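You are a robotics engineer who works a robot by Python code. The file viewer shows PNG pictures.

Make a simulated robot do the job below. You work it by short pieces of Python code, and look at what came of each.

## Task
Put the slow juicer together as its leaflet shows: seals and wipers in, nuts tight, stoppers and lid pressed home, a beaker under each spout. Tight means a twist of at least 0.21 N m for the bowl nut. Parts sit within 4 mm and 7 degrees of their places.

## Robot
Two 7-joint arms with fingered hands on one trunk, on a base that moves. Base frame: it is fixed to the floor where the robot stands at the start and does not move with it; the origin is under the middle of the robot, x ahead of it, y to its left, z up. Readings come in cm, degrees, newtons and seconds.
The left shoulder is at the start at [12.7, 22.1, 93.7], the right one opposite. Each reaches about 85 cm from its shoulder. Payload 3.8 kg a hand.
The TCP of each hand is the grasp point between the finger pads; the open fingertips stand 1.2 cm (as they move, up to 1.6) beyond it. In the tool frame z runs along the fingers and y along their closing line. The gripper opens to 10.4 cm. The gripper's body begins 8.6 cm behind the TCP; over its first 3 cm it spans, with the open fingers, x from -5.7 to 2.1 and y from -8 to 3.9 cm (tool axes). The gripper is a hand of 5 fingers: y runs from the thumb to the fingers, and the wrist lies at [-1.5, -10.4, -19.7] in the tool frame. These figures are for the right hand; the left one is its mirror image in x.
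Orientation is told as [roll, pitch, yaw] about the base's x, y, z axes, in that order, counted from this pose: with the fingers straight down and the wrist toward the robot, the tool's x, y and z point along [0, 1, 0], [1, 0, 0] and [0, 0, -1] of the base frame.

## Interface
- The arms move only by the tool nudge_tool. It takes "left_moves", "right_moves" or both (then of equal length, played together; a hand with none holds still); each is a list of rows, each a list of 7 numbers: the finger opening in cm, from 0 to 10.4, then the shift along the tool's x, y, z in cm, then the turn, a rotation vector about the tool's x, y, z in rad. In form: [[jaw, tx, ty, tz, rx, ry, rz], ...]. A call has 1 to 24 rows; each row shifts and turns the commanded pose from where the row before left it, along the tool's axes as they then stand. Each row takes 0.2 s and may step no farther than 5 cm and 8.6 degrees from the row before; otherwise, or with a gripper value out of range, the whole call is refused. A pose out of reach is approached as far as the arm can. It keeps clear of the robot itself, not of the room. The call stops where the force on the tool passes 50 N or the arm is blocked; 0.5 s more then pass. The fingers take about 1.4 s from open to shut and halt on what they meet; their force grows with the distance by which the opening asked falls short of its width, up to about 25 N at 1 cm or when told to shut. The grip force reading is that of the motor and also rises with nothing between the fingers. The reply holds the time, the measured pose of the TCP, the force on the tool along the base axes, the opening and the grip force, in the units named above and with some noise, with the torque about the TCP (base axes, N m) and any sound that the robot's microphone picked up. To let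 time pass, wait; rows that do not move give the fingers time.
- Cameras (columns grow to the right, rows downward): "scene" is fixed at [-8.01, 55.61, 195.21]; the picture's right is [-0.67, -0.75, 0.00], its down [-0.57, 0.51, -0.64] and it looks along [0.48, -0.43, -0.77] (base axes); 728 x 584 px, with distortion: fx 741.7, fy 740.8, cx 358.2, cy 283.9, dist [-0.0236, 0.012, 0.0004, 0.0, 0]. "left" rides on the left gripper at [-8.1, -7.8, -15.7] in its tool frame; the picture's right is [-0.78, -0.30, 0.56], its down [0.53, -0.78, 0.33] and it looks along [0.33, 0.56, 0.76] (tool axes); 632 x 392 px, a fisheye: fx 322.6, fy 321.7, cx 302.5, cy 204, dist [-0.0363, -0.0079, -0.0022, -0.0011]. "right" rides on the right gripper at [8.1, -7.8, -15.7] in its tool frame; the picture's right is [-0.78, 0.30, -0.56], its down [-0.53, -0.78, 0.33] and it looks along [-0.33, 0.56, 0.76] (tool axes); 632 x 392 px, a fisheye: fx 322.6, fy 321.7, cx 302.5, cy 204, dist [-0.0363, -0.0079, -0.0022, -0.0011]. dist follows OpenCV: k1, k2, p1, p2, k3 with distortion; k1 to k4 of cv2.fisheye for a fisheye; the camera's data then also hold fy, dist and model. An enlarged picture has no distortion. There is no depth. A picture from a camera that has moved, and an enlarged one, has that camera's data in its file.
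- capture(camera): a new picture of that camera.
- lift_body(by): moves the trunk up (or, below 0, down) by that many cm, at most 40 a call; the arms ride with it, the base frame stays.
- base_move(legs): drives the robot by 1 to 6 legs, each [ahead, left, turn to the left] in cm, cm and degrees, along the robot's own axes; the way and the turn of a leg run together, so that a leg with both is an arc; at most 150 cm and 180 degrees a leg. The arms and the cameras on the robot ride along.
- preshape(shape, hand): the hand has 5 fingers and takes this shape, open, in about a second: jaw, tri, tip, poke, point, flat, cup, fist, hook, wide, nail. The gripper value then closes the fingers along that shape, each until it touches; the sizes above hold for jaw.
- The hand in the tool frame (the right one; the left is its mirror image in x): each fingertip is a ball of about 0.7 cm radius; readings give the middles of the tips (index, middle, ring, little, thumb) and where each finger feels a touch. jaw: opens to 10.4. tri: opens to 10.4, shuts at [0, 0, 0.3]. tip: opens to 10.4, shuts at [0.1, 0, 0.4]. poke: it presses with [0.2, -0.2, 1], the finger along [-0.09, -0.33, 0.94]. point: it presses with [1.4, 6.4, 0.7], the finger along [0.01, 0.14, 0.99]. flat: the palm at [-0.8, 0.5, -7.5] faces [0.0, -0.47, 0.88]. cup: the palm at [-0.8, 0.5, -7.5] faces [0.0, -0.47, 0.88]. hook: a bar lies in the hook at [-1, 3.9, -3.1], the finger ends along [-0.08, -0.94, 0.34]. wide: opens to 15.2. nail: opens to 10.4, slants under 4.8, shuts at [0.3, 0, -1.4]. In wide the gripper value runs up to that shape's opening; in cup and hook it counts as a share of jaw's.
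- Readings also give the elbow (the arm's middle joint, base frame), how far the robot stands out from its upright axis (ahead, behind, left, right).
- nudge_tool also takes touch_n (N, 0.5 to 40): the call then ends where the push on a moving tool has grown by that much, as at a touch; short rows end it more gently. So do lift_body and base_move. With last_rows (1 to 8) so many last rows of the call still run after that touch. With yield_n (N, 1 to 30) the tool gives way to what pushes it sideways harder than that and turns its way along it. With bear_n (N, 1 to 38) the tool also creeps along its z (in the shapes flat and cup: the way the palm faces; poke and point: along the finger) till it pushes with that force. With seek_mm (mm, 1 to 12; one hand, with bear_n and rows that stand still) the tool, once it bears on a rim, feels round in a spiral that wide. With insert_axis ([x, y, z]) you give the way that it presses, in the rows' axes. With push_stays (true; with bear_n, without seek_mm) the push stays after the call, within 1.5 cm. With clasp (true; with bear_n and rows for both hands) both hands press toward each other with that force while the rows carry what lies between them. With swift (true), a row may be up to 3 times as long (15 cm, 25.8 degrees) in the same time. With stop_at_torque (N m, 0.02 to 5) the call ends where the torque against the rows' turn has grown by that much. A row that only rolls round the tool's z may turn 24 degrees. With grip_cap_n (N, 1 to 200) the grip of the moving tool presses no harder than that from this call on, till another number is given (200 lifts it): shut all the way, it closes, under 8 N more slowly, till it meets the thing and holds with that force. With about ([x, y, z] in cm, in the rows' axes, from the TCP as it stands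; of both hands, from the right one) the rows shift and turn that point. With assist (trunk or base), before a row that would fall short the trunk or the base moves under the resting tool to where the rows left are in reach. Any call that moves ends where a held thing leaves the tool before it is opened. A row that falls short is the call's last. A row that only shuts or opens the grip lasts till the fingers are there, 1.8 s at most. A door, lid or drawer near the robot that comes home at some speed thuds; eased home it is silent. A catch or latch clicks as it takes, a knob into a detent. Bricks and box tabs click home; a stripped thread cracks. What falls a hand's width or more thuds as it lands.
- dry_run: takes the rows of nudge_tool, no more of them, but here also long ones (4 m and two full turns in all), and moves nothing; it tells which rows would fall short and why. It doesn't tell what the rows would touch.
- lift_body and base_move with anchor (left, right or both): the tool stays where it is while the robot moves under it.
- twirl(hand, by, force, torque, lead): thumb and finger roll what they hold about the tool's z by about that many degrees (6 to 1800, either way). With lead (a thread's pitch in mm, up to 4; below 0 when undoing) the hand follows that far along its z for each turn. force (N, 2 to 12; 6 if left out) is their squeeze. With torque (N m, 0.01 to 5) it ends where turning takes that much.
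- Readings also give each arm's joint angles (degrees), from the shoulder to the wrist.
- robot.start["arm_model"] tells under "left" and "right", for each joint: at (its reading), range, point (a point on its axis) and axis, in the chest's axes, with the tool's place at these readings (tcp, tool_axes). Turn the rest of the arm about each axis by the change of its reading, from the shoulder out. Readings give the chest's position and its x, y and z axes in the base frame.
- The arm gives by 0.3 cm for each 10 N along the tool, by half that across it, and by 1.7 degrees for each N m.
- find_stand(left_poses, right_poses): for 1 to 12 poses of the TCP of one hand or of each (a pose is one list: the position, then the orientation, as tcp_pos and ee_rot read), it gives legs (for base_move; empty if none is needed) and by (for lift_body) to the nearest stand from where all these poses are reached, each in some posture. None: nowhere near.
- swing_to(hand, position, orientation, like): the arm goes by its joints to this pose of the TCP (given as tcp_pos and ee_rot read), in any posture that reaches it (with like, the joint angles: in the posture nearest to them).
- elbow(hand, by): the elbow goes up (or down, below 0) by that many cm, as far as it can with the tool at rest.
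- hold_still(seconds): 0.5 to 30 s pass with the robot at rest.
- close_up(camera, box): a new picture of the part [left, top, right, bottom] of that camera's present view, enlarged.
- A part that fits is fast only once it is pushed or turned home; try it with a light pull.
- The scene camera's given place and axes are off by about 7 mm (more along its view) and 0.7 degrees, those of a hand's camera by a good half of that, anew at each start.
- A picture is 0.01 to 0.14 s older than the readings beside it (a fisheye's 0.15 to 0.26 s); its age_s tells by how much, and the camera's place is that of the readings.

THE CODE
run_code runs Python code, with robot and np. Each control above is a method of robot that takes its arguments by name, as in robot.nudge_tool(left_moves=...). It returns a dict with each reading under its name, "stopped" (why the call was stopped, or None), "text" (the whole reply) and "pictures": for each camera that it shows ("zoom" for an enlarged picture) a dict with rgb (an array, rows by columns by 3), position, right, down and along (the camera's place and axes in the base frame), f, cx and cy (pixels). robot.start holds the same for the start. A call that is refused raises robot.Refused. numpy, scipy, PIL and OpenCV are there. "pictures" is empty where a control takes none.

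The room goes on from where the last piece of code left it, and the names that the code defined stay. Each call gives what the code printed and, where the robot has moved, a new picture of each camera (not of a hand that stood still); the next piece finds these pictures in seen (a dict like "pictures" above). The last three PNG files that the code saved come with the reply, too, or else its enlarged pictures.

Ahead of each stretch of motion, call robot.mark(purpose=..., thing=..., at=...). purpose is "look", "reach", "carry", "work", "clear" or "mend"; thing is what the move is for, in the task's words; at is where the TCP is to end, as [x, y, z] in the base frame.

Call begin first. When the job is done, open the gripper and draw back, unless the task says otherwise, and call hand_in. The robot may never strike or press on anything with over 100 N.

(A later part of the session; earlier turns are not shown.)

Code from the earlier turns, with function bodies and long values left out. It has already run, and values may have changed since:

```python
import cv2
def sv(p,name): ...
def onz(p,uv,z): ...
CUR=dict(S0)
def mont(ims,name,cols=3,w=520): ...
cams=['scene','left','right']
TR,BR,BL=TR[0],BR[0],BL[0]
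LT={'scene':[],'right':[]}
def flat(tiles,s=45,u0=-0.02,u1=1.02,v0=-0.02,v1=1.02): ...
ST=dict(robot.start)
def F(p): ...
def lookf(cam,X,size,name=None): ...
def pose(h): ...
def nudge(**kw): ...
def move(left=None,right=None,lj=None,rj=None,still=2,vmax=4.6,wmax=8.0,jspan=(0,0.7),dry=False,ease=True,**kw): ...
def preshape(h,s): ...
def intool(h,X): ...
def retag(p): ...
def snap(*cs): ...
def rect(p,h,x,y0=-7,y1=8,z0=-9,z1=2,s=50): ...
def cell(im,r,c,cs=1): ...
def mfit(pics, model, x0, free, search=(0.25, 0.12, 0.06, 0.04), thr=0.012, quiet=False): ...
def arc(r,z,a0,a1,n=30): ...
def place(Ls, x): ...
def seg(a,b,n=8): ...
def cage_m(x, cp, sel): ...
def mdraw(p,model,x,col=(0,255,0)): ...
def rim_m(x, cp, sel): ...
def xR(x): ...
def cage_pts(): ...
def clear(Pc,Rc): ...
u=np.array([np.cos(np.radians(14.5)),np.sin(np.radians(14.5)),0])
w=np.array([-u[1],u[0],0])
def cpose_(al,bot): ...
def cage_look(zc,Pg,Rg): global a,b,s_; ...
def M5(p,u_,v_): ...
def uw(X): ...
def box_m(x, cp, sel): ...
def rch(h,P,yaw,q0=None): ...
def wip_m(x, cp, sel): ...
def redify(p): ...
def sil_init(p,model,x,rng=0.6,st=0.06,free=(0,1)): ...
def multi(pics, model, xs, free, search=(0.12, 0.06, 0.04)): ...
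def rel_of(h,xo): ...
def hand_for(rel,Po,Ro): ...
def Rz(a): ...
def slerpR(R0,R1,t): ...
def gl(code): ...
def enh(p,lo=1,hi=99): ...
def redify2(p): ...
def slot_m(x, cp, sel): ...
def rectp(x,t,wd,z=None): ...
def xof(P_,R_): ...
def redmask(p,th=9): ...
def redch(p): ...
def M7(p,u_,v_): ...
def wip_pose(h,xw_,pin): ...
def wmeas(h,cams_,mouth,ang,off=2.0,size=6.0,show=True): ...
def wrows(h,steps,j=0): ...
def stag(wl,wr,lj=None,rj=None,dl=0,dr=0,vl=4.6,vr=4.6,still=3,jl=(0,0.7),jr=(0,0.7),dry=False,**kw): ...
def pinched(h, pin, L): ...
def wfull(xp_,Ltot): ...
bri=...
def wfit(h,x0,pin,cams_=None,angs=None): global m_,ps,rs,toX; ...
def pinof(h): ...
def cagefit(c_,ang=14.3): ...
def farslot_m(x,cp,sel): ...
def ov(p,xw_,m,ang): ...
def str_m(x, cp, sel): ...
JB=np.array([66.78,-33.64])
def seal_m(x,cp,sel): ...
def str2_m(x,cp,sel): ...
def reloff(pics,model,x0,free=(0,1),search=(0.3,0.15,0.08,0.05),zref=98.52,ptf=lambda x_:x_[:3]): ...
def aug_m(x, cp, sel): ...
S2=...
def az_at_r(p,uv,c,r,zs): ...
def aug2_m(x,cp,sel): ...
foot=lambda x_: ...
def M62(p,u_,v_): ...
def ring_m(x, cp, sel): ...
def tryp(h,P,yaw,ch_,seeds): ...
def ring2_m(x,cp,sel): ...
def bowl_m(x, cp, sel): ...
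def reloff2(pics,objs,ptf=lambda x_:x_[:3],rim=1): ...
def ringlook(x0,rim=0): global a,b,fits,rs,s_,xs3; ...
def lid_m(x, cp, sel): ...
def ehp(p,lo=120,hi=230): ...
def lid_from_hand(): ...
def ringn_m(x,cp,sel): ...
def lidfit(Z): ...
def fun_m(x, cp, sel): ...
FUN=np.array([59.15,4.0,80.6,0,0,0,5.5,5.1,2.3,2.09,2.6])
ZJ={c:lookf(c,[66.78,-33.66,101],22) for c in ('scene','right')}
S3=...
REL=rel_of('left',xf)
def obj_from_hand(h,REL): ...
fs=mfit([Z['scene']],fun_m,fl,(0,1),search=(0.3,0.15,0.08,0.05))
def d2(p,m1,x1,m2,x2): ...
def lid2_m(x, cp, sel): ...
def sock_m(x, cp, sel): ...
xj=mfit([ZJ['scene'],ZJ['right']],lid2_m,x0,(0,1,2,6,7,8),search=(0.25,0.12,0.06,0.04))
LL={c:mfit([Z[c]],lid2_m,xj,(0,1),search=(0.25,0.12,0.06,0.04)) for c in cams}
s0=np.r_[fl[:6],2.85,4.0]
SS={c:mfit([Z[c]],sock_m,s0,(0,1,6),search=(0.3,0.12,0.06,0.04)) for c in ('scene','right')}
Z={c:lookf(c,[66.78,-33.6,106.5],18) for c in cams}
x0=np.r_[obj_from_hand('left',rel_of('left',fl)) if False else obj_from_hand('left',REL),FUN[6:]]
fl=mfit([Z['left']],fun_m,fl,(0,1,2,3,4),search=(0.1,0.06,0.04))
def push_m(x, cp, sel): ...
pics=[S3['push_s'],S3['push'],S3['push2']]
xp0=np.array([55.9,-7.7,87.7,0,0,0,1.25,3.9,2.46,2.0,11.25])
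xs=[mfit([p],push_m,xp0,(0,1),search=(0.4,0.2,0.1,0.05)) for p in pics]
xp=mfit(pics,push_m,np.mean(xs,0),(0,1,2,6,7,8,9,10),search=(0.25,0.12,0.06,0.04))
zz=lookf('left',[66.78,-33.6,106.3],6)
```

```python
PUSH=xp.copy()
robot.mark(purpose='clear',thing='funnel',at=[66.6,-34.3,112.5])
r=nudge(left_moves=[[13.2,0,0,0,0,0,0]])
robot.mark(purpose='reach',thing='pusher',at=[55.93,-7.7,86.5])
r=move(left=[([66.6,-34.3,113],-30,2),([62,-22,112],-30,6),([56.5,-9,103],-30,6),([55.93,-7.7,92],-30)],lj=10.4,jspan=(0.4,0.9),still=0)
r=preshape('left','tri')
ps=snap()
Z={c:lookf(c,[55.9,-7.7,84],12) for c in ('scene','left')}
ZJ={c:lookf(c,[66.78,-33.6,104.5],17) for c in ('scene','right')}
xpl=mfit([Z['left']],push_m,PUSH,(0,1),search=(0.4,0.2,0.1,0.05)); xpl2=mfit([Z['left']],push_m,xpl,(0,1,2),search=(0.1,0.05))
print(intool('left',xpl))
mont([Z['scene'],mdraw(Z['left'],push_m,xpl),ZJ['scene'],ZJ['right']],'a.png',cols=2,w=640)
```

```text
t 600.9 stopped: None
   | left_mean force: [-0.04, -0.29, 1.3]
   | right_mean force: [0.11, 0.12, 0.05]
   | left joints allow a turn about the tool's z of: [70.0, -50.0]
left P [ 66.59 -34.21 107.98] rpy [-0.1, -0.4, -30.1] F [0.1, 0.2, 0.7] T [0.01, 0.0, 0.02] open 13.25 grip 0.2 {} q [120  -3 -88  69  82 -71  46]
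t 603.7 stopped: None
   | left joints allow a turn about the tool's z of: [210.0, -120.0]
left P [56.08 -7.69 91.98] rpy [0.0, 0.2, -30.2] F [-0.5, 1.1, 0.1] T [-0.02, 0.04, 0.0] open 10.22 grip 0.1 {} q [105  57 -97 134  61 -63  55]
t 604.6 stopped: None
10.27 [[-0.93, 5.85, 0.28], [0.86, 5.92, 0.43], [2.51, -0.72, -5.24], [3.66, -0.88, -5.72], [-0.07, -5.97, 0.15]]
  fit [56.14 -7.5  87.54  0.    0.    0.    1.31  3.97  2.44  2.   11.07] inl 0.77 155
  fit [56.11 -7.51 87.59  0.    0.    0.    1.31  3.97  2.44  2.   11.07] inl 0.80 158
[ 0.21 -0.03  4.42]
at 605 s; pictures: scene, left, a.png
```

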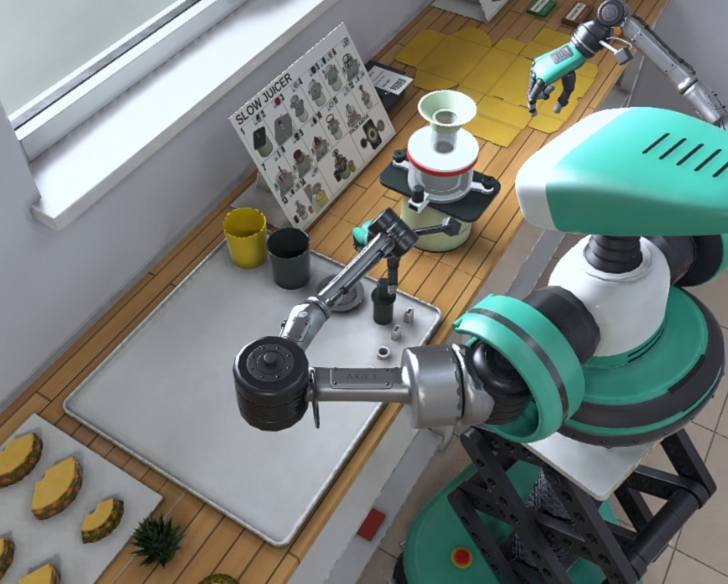

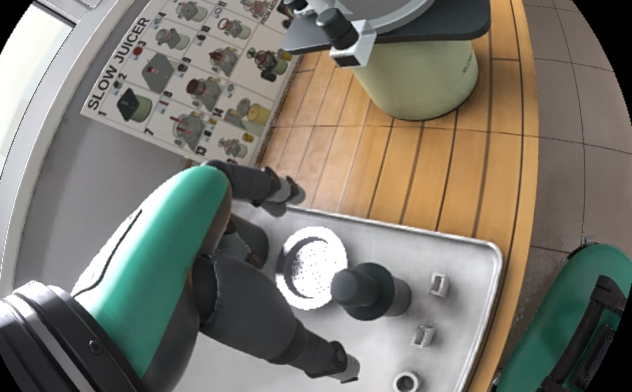

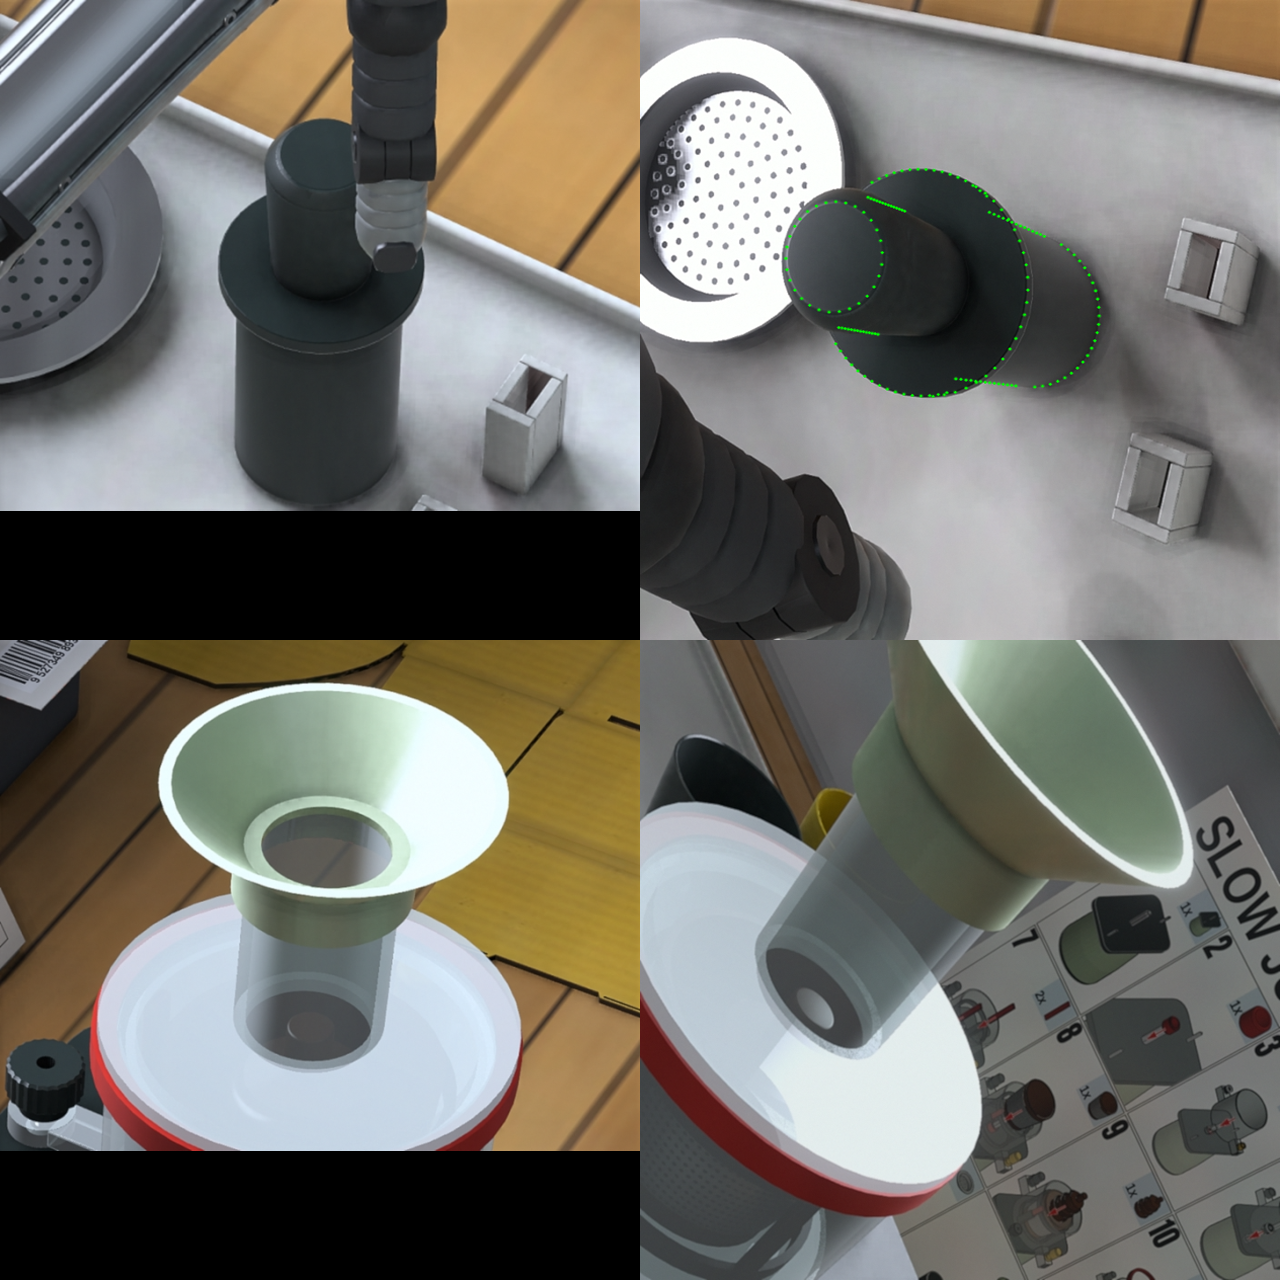

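```python
S3['spout_l']=lookf('left',[64.3,-24.5,90.5],9); S3['base_l']=lookf('left',[66.78,-33.64,81],20)
xfs=mfit([ZJ['scene']],fun_m,np.r_[66.78,-33.62,108.7,FUN[3:]],(0,1,3,4),search=(0.3,0.15,0.08,0.05))
xls=mfit([ZJ['scene']],lid2_m,xj,(0,1),search=(0.3,0.15,0.08,0.05))
P_,R_=pose('left')
G=P_+R_@(intool('left',xpl2)-np.array([-0.03,0.03,-1.0])); print(G)
robot.mark(purpose='reach',thing='pusher',at=list(map(float,G)))
r=move(left=[(G,-30.2)],lj=4.6,still=2,vmax=1.6,jspan=(0,0.9))
ps=snap('left'); z=lookf('left',[56.1,-7.5,84],10)
xpl=mfit([z],push_m,xpl2,(0,1),search=(0.4,0.2,0.1,0.05)); print(intool('left',xpl), ST['left_fingertips'])
sv(mdraw(z,push_m,xpl),'a.png')
```

```text
fit [ 66.82 -33.72 108.7   -0.08  -0.07   0.     5.5    5.1    2.3    2.09   2.6 ] inl 0.97 157
  fit [ 66.75 -33.65 106.     0.     0.     0.     2.5    2.23   6.8    7.02   0.25] inl 0.67 121
[56.1  -7.47 86.59]
t 606.5 stopped: None
   | left_mean force: [-0.05, -0.35, 0.39]
   | right_mean force: [-0.05, -0.09, 0.19]
   | left joints allow a turn about the tool's z of: [220.0, -120.0]
left P [56.07 -7.59 86.75] rpy [-0.1, -0.1, -30.3] F [0.0, -0.2, -0.3] T [-0.01, 0.02, 0.03] open 4.57 grip 0.0 {} q [  98   57 -100  133   50  -58   58]
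  fit [56.18 -7.66 87.59  0.    0.    0.    1.31  3.97  2.44  2.   11.07] inl 0.81 151
[-0.01  0.13 -0.84] [[-0.92, 3.03, 0.4], [0.88, 3.02, 0.45], [2.43, -0.72, -5.45], [3.75, -0.84, -6.1], [-0.03, -3.08, 0.28]]
at 607 s; pictures: scene, left, a.png
```

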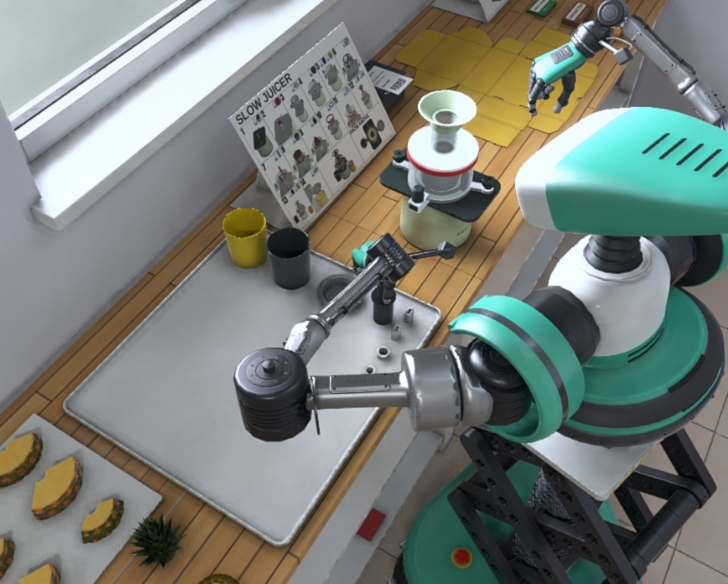

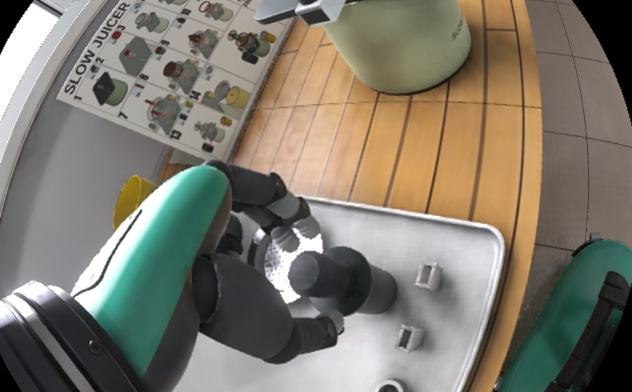

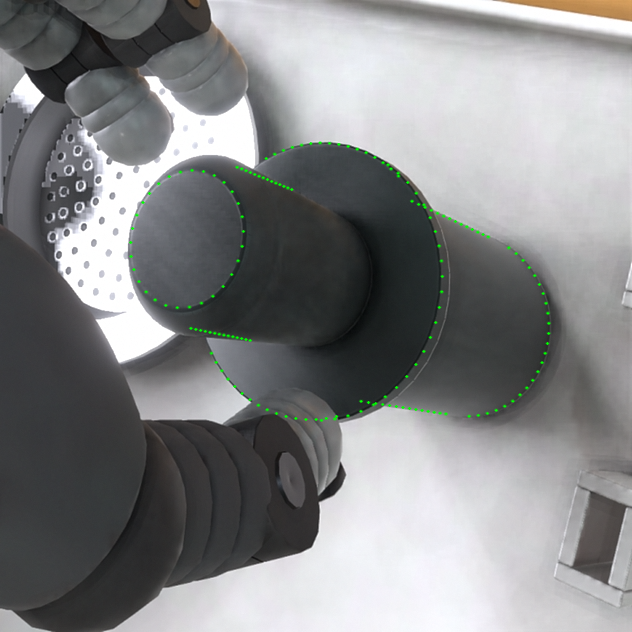

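```python
r=nudge(left_moves=[[3.6,0,0,0.25,0,0,0],[1.0,0,0,0,0,0,0]]+[[1.0,0,0,0,0,0,0]]*3,grip_cap_n=12)
print(ST['left_fingertips'])
ps=snap('left'); z=lookf('left',[56.1,-7.5,84],10)
xpl=mfit([z],push_m,xpl,(0,1),search=(0.3,0.15,0.08,0.05)); xpl2=mfit([z],push_m,xpl,(0,1,3,4),search=(0.1,0.05)); print(intool('left',xpl))
sv(mdraw(z,push_m,xpl2),'a.png')
REL=rel_of('left',xpl)
P_,R_=pose('left')
Ph,Rh=hand_for(REL,[66.78,-33.64,119.2],Rz(0)); print(Ph)
r=move(left=[([P_[0],P_[1],100],-30,5),([60,-16,120],-30,6),([Ph[0],Ph[1],121.6],-30,1.5),(Ph,-30)],dry=True)
```

```text
t 608.5 stopped: None
   | left_mean force: [0.35, 0.23, 0.02]
   | left_touch: [[-0.68, 1.17, 0.45], [0.46, 1.09, 0.29], -, -, [0.05, -1.25, 0.33]]
   | right_mean force: [-0.09, -0.18, -0.07]
   | left joints allow a turn about the tool's z of: [220.0, -120.0]
left P [56.21 -7.55 86.44] rpy [-0.1, -0.1, -30.3] F [0.2, -0.6, 0.2] T [0.02, -0.02, -0.03] open 1.85 grip 8.1 {'left_touch': [[-0.68, 1.17, 0.45], [0.46, 1.09, 0.29], None, None, [0.05, -1.25, 0.33]]} q [  99   57 -102  133   50  -58   58]
[[-0.86, 1.64, 0.38], [0.75, 1.46, 0.43], [2.59, -0.74, -6.28], [3.63, -0.74, -6.91], [0.02, -1.89, 0.31]]
  fit [56.36 -7.63 87.59  0.    0.    0.    1.31  3.97  2.44  2.   11.07] inl 0.70 134
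  fit [56.37 -7.67 87.59  0.37  0.03  0.    1.31  3.97  2.44  2.   11.07] inl 0.72 134
[ 0.    0.17 -1.15]
[ 66.63 -33.56 118.05]
16 rows; every row is in reach
left fingertips at the last pose, as now bent (base frame): [[67.5, -35.2, 117.6], [68.2, -33.6, 117.6], [67.2, -31.1, 124.3], [67.7, -30.1, 124.9], [64.9, -32.6, 117.7]]
at 609 s; pictures: scene, left, a.png
```

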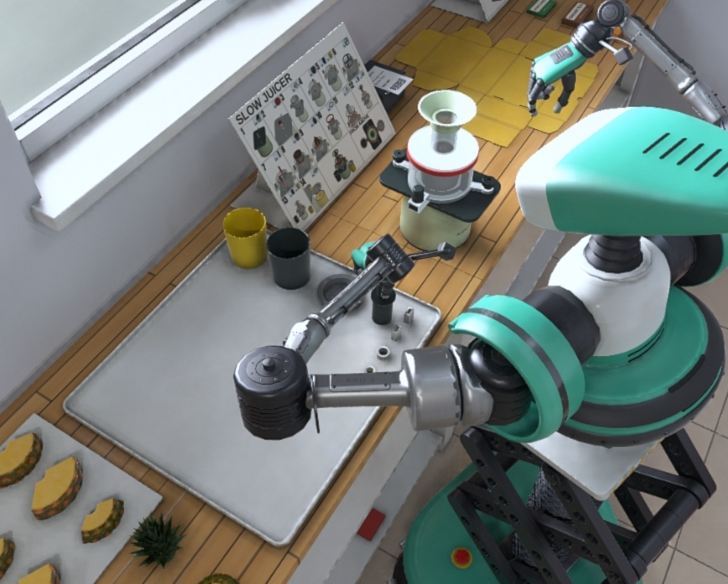

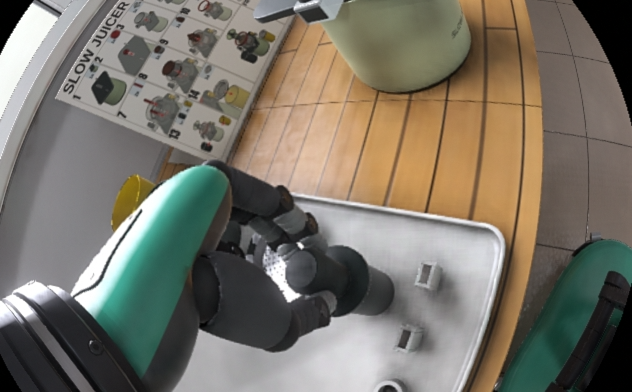

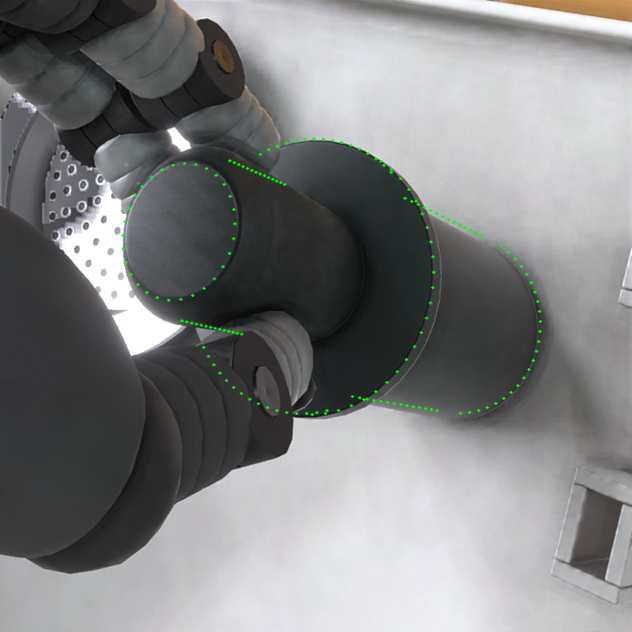

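```python
robot.mark(purpose='carry',thing='pusher',at=[float(Ph[0]),float(Ph[1]),109.6])
r=move(left=[([P_[0],P_[1],100],-30,5),([60,-16,120],-30,6),([Ph[0],Ph[1],121.3],-30,1.5),(Ph-[0,0,0.3],-30)],still=4,vmax=4.2)
ps=snap()
Z={c:lookf(c,[66.78,-33.62,111],16) for c in ('scene','left')}
Z['right']=lookf('right',[66.78,-33.6,104.5],17)
x0=np.r_[obj_from_hand('left',REL),PUSH[6:]]; print(x0)
PP={c:mfit([Z[c]],push_m,x0,(0,1),search=(0.4,0.2,0.1,0.05)) for c in ('scene','left')}
PP2={c:mfit([Z[c]],push_m,PP[c],(0,1,3,4),search=(0.15,0.08,0.05)) for c in ('scene','left')}
FF={c:mfit([Z[c]],fun_m,np.r_[66.8,-33.66,108.7,FUN[3:]],(0,1),search=(0.4,0.2,0.1,0.05)) for c in cams}
mont([d2(Z[c],push_m,PP2[c],fun_m,FF[c]) for c in ('scene','left')]+[mdraw(Z['right'],fun_m,FF['right'])],'a.png',cols=3,w=640)
```

```text
t 612.4 stopped: None
   | left_mean force: [0.04, 0.08, -0.62]
   | left_touch: [[-0.71, 1.31, 0.42], [0.61, 1.07, 0.39], -, -, [-0.13, -1.31, 0.29]]
   | right_mean force: [0.09, 0.29, 0.22]
   | left joints allow a turn about the tool's z of: [50.0, -40.0]
left P [ 66.48 -33.57 117.63] rpy [0.1, -0.1, -29.6] F [-0.1, -0.8, -0.2] T [-0.04, 0.01, 0.0] open 1.73 grip 8.5 {'left_touch': [[-0.71, 1.31, 0.42], [0.61, 1.07, 0.39], None, None, [-0.13, -1.31, 0.29]]} q [129  -7 -86  56  93 -77  37]
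[ 66.63 -33.65 118.78   0.17  -0.1    0.     1.31   3.97   2.44   2.    11.07]
  fit [ 66.8  -34.13 118.78   0.17  -0.1    0.     1.31   3.97   2.44   2.    11.07] inl 0.68 126
  fit [ 66.62 -33.79 118.78   0.17  -0.1    0.     1.31   3.97   2.44   2.    11.07] inl 0.69 147
  fit [ 66.64 -34.07 118.78  -0.18  -1.12   0.     1.31   3.97   2.44   2.    11.07] inl 0.78 122
  fit [ 66.62 -33.8  118.78   0.34  -0.08   0.     1.31   3.97   2.44   2.    11.07] inl 0.68 147
  fit [ 66.81 -33.73 108.7    0.     0.     0.     5.5    5.1    2.3    2.09   2.6 ] inl 0.87 120
  fit [ 66.76 -33.58 108.7    0.     0.     0.     5.5    5.1    2.3    2.09   2.6 ] inl 0.82 131
  fit [ 66.33 -33.85 108.7    0.     0.     0.     5.5    5.1    2.3    2.09   2.6 ] inl 0.71 73
at 612 s; pictures: scene, left, a.png
```

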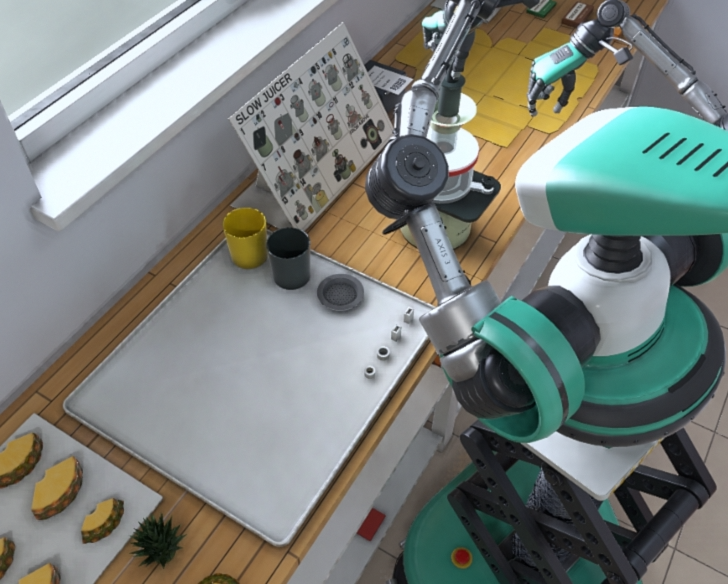

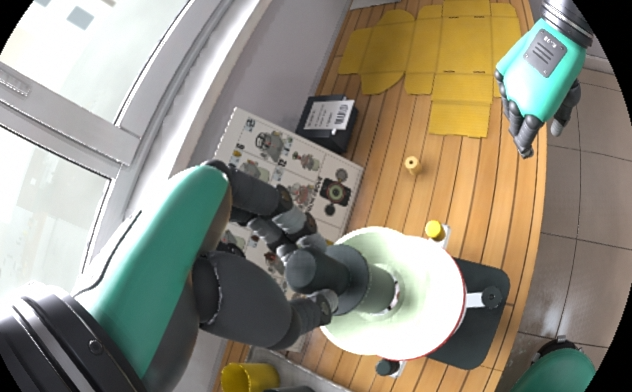

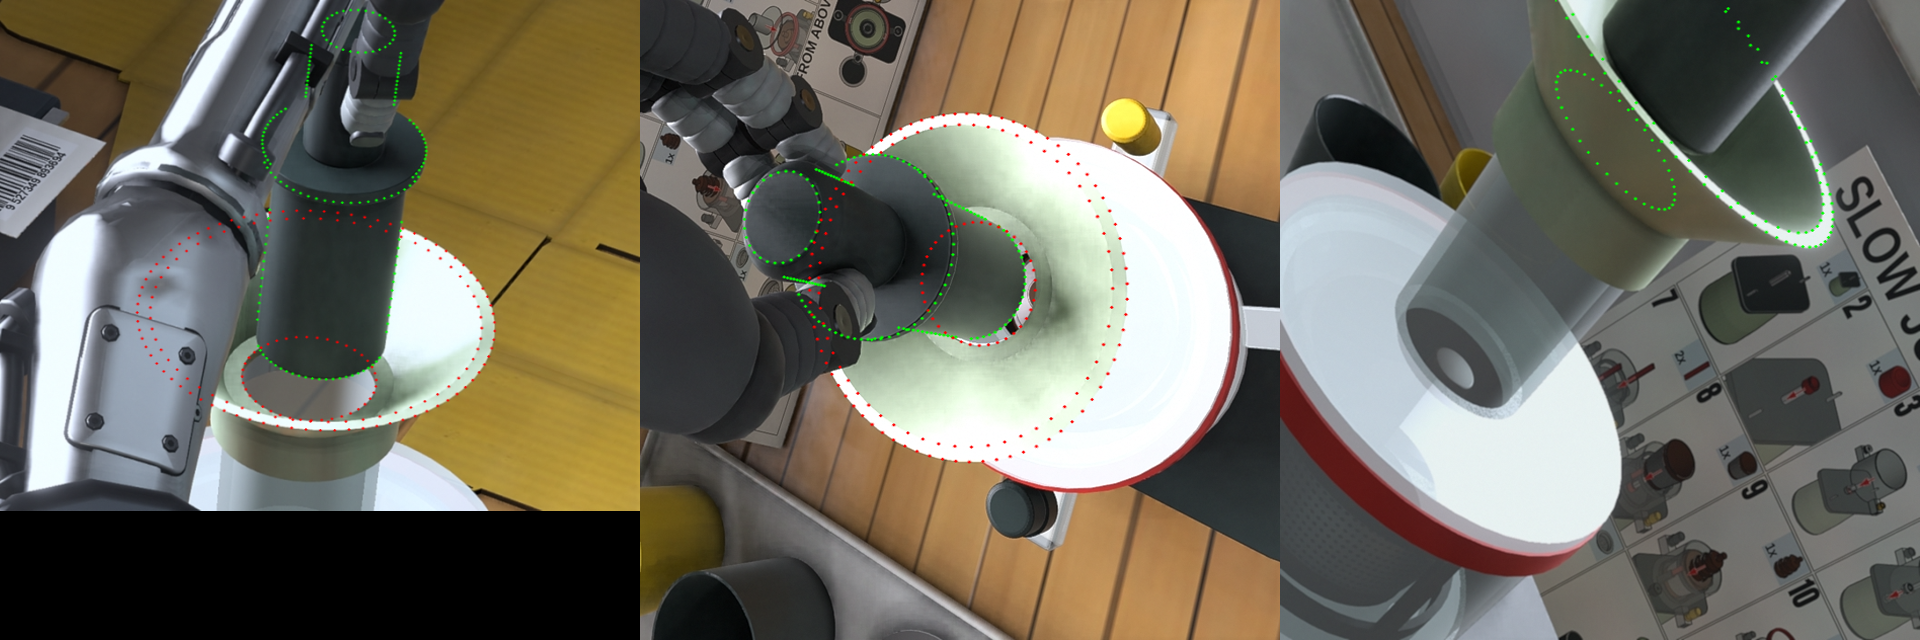

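```python
r=nudge(left_moves=wrows('left',[[0.13,0.16,-0.5],[0,0,-0.4],[0,0,-0.3],[0,0,-0.25],[0,0,-0.25],[0,0,-0.3],[0,0,-0.3]],1.0)+[[1.0,0,0,0,0,0,0]]*2,touch_n=3)
if not r['stopped'] and ST['left_wrist_force'][2]<1.5:
    r=nudge(left_moves=wrows('left',[[0,0,-0.5]]*11+[[0,0,-0.25]]*2,1.0)+[[1.0,0,0,0,0,0,0]]*2,touch_n=3)
ps=snap()
Z={c:lookf(c,[66.78,-33.62,107],16) for c in ('scene','left')}
Z['right']=lookf('right',[66.78,-33.6,104.5],17)
mont([Z[c] for c in cams],'a.png',cols=3,w=640)
```

```text
t 614.4 stopped: None
   | left_mean force: [-0.05, 0.15, -0.43]
   | left_touch: [[-0.57, 1.29, 0.29], [0.61, 1.27, 0.43], -, -, [0.06, -1.21, 0.27]]
   | right_mean force: [-0.09, 0.45, 0.04]
   | left joints allow a turn about the tool's z of: [60.0, -40.0]
left P [ 66.65 -33.38 115.43] rpy [0.1, -0.1, -29.6] F [-0.1, -0.1, -1.0] T [-0.02, 0.02, 0.01] open 1.77 grip 8.5 {'left_touch': [[-0.57, 1.29, 0.29], [0.61, 1.27, 0.43], None, None, [0.06, -1.21, 0.27]]} q [129  -5 -88  61  93 -74  40]
t 617.8 stopped: None
   | left_mean force: [0.51, -0.27, 1.89]
   | left_touch: [[-0.73, 1.26, 0.41], [0.53, 1.24, 0.36], -, -, [0.02, -1.17, 0.36]]
   | right_mean force: [0.26, 0.21, -0.32]
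   | left joints allow a turn about the tool's z of: [70.0, -50.0]
left P [ 66.62 -33.39 109.47] rpy [0.1, -0.1, -29.6] F [-0.2, -1.0, 2.0] T [-0.06, -0.01, -0.02] open 1.8 grip 8.7 {'left_touch': [[-0.73, 1.26, 0.41], [0.53, 1.24, 0.36], None, None, [0.02, -1.17, 0.36]]} q [125  -2 -92  69  89 -69  46]
at 618 s; pictures: scene, left, a.png
```

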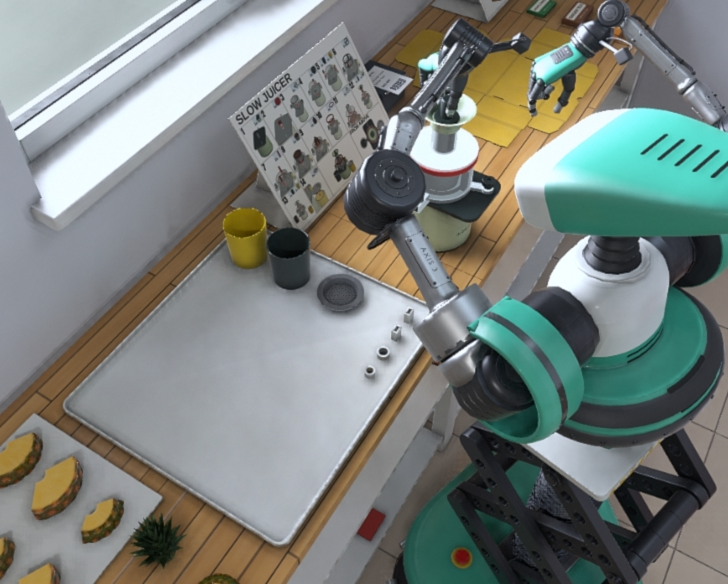

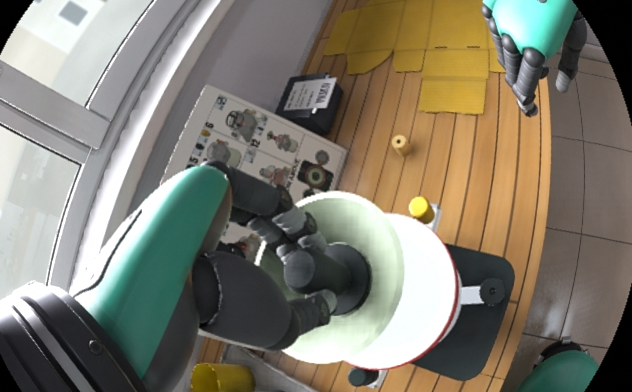

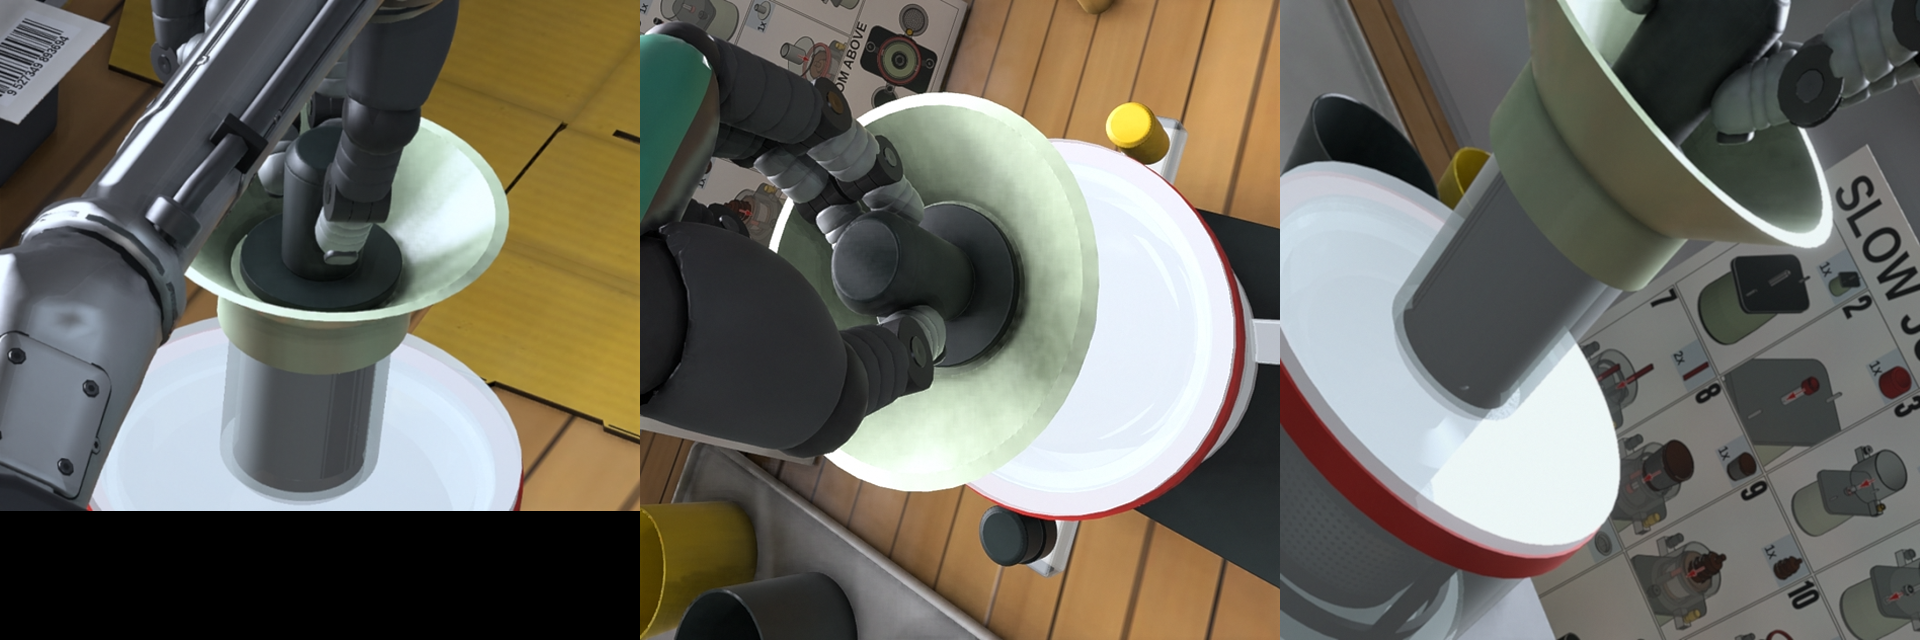

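```python
imh=flat(LT['right'],s=150,u0=0.64,u1=0.99,v0=0.02,v1=0.33)
sv(imh,'leaf3.png'); print(imh.shape)
```

```text
(1419, 2234, 3)
at 618 s; pictures: none, as the robot has not moved
```

View leaf3.png

```text
The path leaf3.png is not an absolute path, it should start with `/`. Maybe you meant /leaf3.png?
```

```python
sv(cv2.resize(imh,None,fx=0.8,fy=0.8,interpolation=cv2.INTER_AREA),'leaf4.png')
```

```text
at 618 s; pictures: leaf4.png
```

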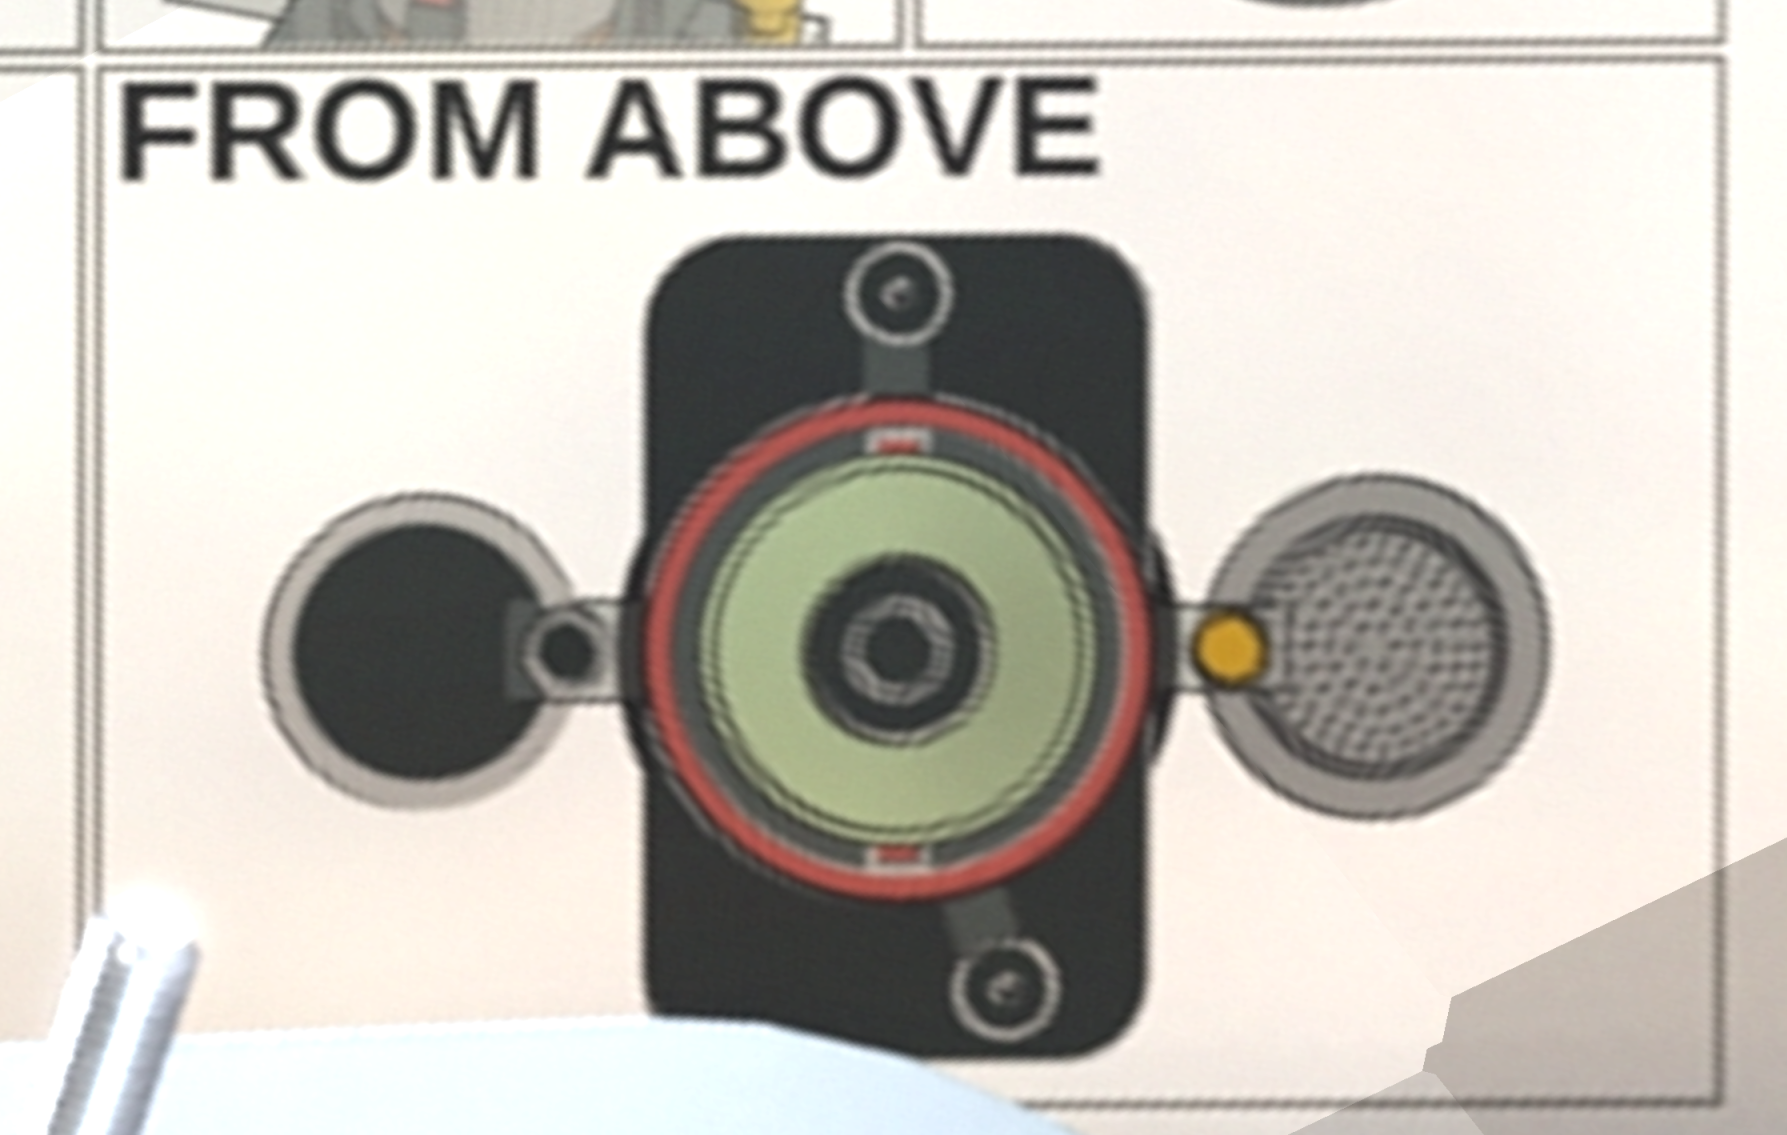

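```python
print('leaflet',BL,BR,TR,BL+TR-BR,'u,w',u,w)
def bk_m(x,cp,sel):
    # rim centre X,Y,Z,rx,ry,0,Ro,Ri,H,Rb
    if sel is None: sel=np.degrees(np.arctan2(cp[1]-x[1],cp[0]-x[0]))
    a_=sel; dist=np.hypot(cp[0]-x[0],cp[1]-x[1]); t=np.degrees(np.arccos(min(x[6]/dist,1)))
    L=[arc(x[6],0,a_+70,a_+290,50),arc(x[7],0,a_-80,a_+80,36),arc(x[9],-x[8],a_-65,a_+65,30)]
    for s_1 in (-t+3,t-3): c_=np.radians(a_+s_1); L.append(seg([(x[6]-0.05)*np.cos(c_),(x[6]-0.05)*np.sin(c_),-0.8],[(x[9]+0.05)*np.cos(c_),(x[9]+0.05)*np.sin(c_),-x[8]+0.8],24))
    return place(L,x),sel
zd=lookf('scene',[76.9,-1.2,82],20); zy=lookf('scene',[87.5,1.9,82],20)
b0=np.array([76.9,-1.2,86.5,0,0,0,4.39,4.2,10.05,3.8])
pics=[zd,S3['db'],S3['db2'],S2['db']]
xs=[mfit([bri(p) if False else p],bk_m,b0,(0,1),search=(0.5,0.25,0.1,0.05),thr=0.006) for p in pics]
xd=mfit(pics,bk_m,np.mean(xs,0),(0,1,2,6,7,8,9),search=(0.3,0.15,0.08,0.05),thr=0.006)
y0=xd.copy(); y0[:2]=[87.5,1.9]
pics2=[zy,S2['yb']]
xy=mfit(pics2,bk_m,y0,(0,1),search=(0.5,0.25,0.1,0.05))
mont([mdraw(p,bk_m,xd) for p in pics]+[mdraw(p,bk_m,xy) for p in pics2],'a.png',cols=3,w=600)
p=CUR['scene']
for uv in [(437,310),(400,293),(330,261)]:
    X=onz(F(p),np.array([uv]),77.0); X=np.ravel(X); print(uv,np.round(X,1),'w',np.round((X[:2]-JB[:2])@np.array([-0.2527,0.9675]),1))
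```

```text
leaflet [84.34 -9.83 76.18] [ 96.32 -50.66  75.82] [111.17 -46.31 102.1 ] [ 99.2   -5.48 102.46] u,w [0.97 0.25 0.  ] [-0.25  0.97  0.  ]
  fit [76.93 -1.24 86.5   0.    0.    0.    4.39  4.2  10.05  3.8 ] inl 0.67 161
  fit [77.01 -1.19 86.5   0.    0.    0.    4.39  4.2  10.05  3.8 ] inl 0.49 144
  fit [76.64 -1.18 86.5   0.    0.    0.    4.39  4.2  10.05  3.8 ] inl 0.74 157
  fit [76.88 -1.18 86.5   0.    0.    0.    4.39  4.2  10.05  3.8 ] inl 0.65 162
  fit [76.98 -1.22 86.41  0.    0.    0.    4.43  4.19 10.1   3.85] inl 0.55 592
  fit [87.54  1.89 86.41  0.    0.    0.    4.43  4.19 10.1   3.85] inl 0.70 300
(437, 310) [ 49.8 -16.9  77. ] w 20.5
(400, 293) [ 58.  -14.5  77. ] w 20.8
(330, 261) [74.2 -9.5 77. ] w 21.4
at 618 s; pictures: a.png
```

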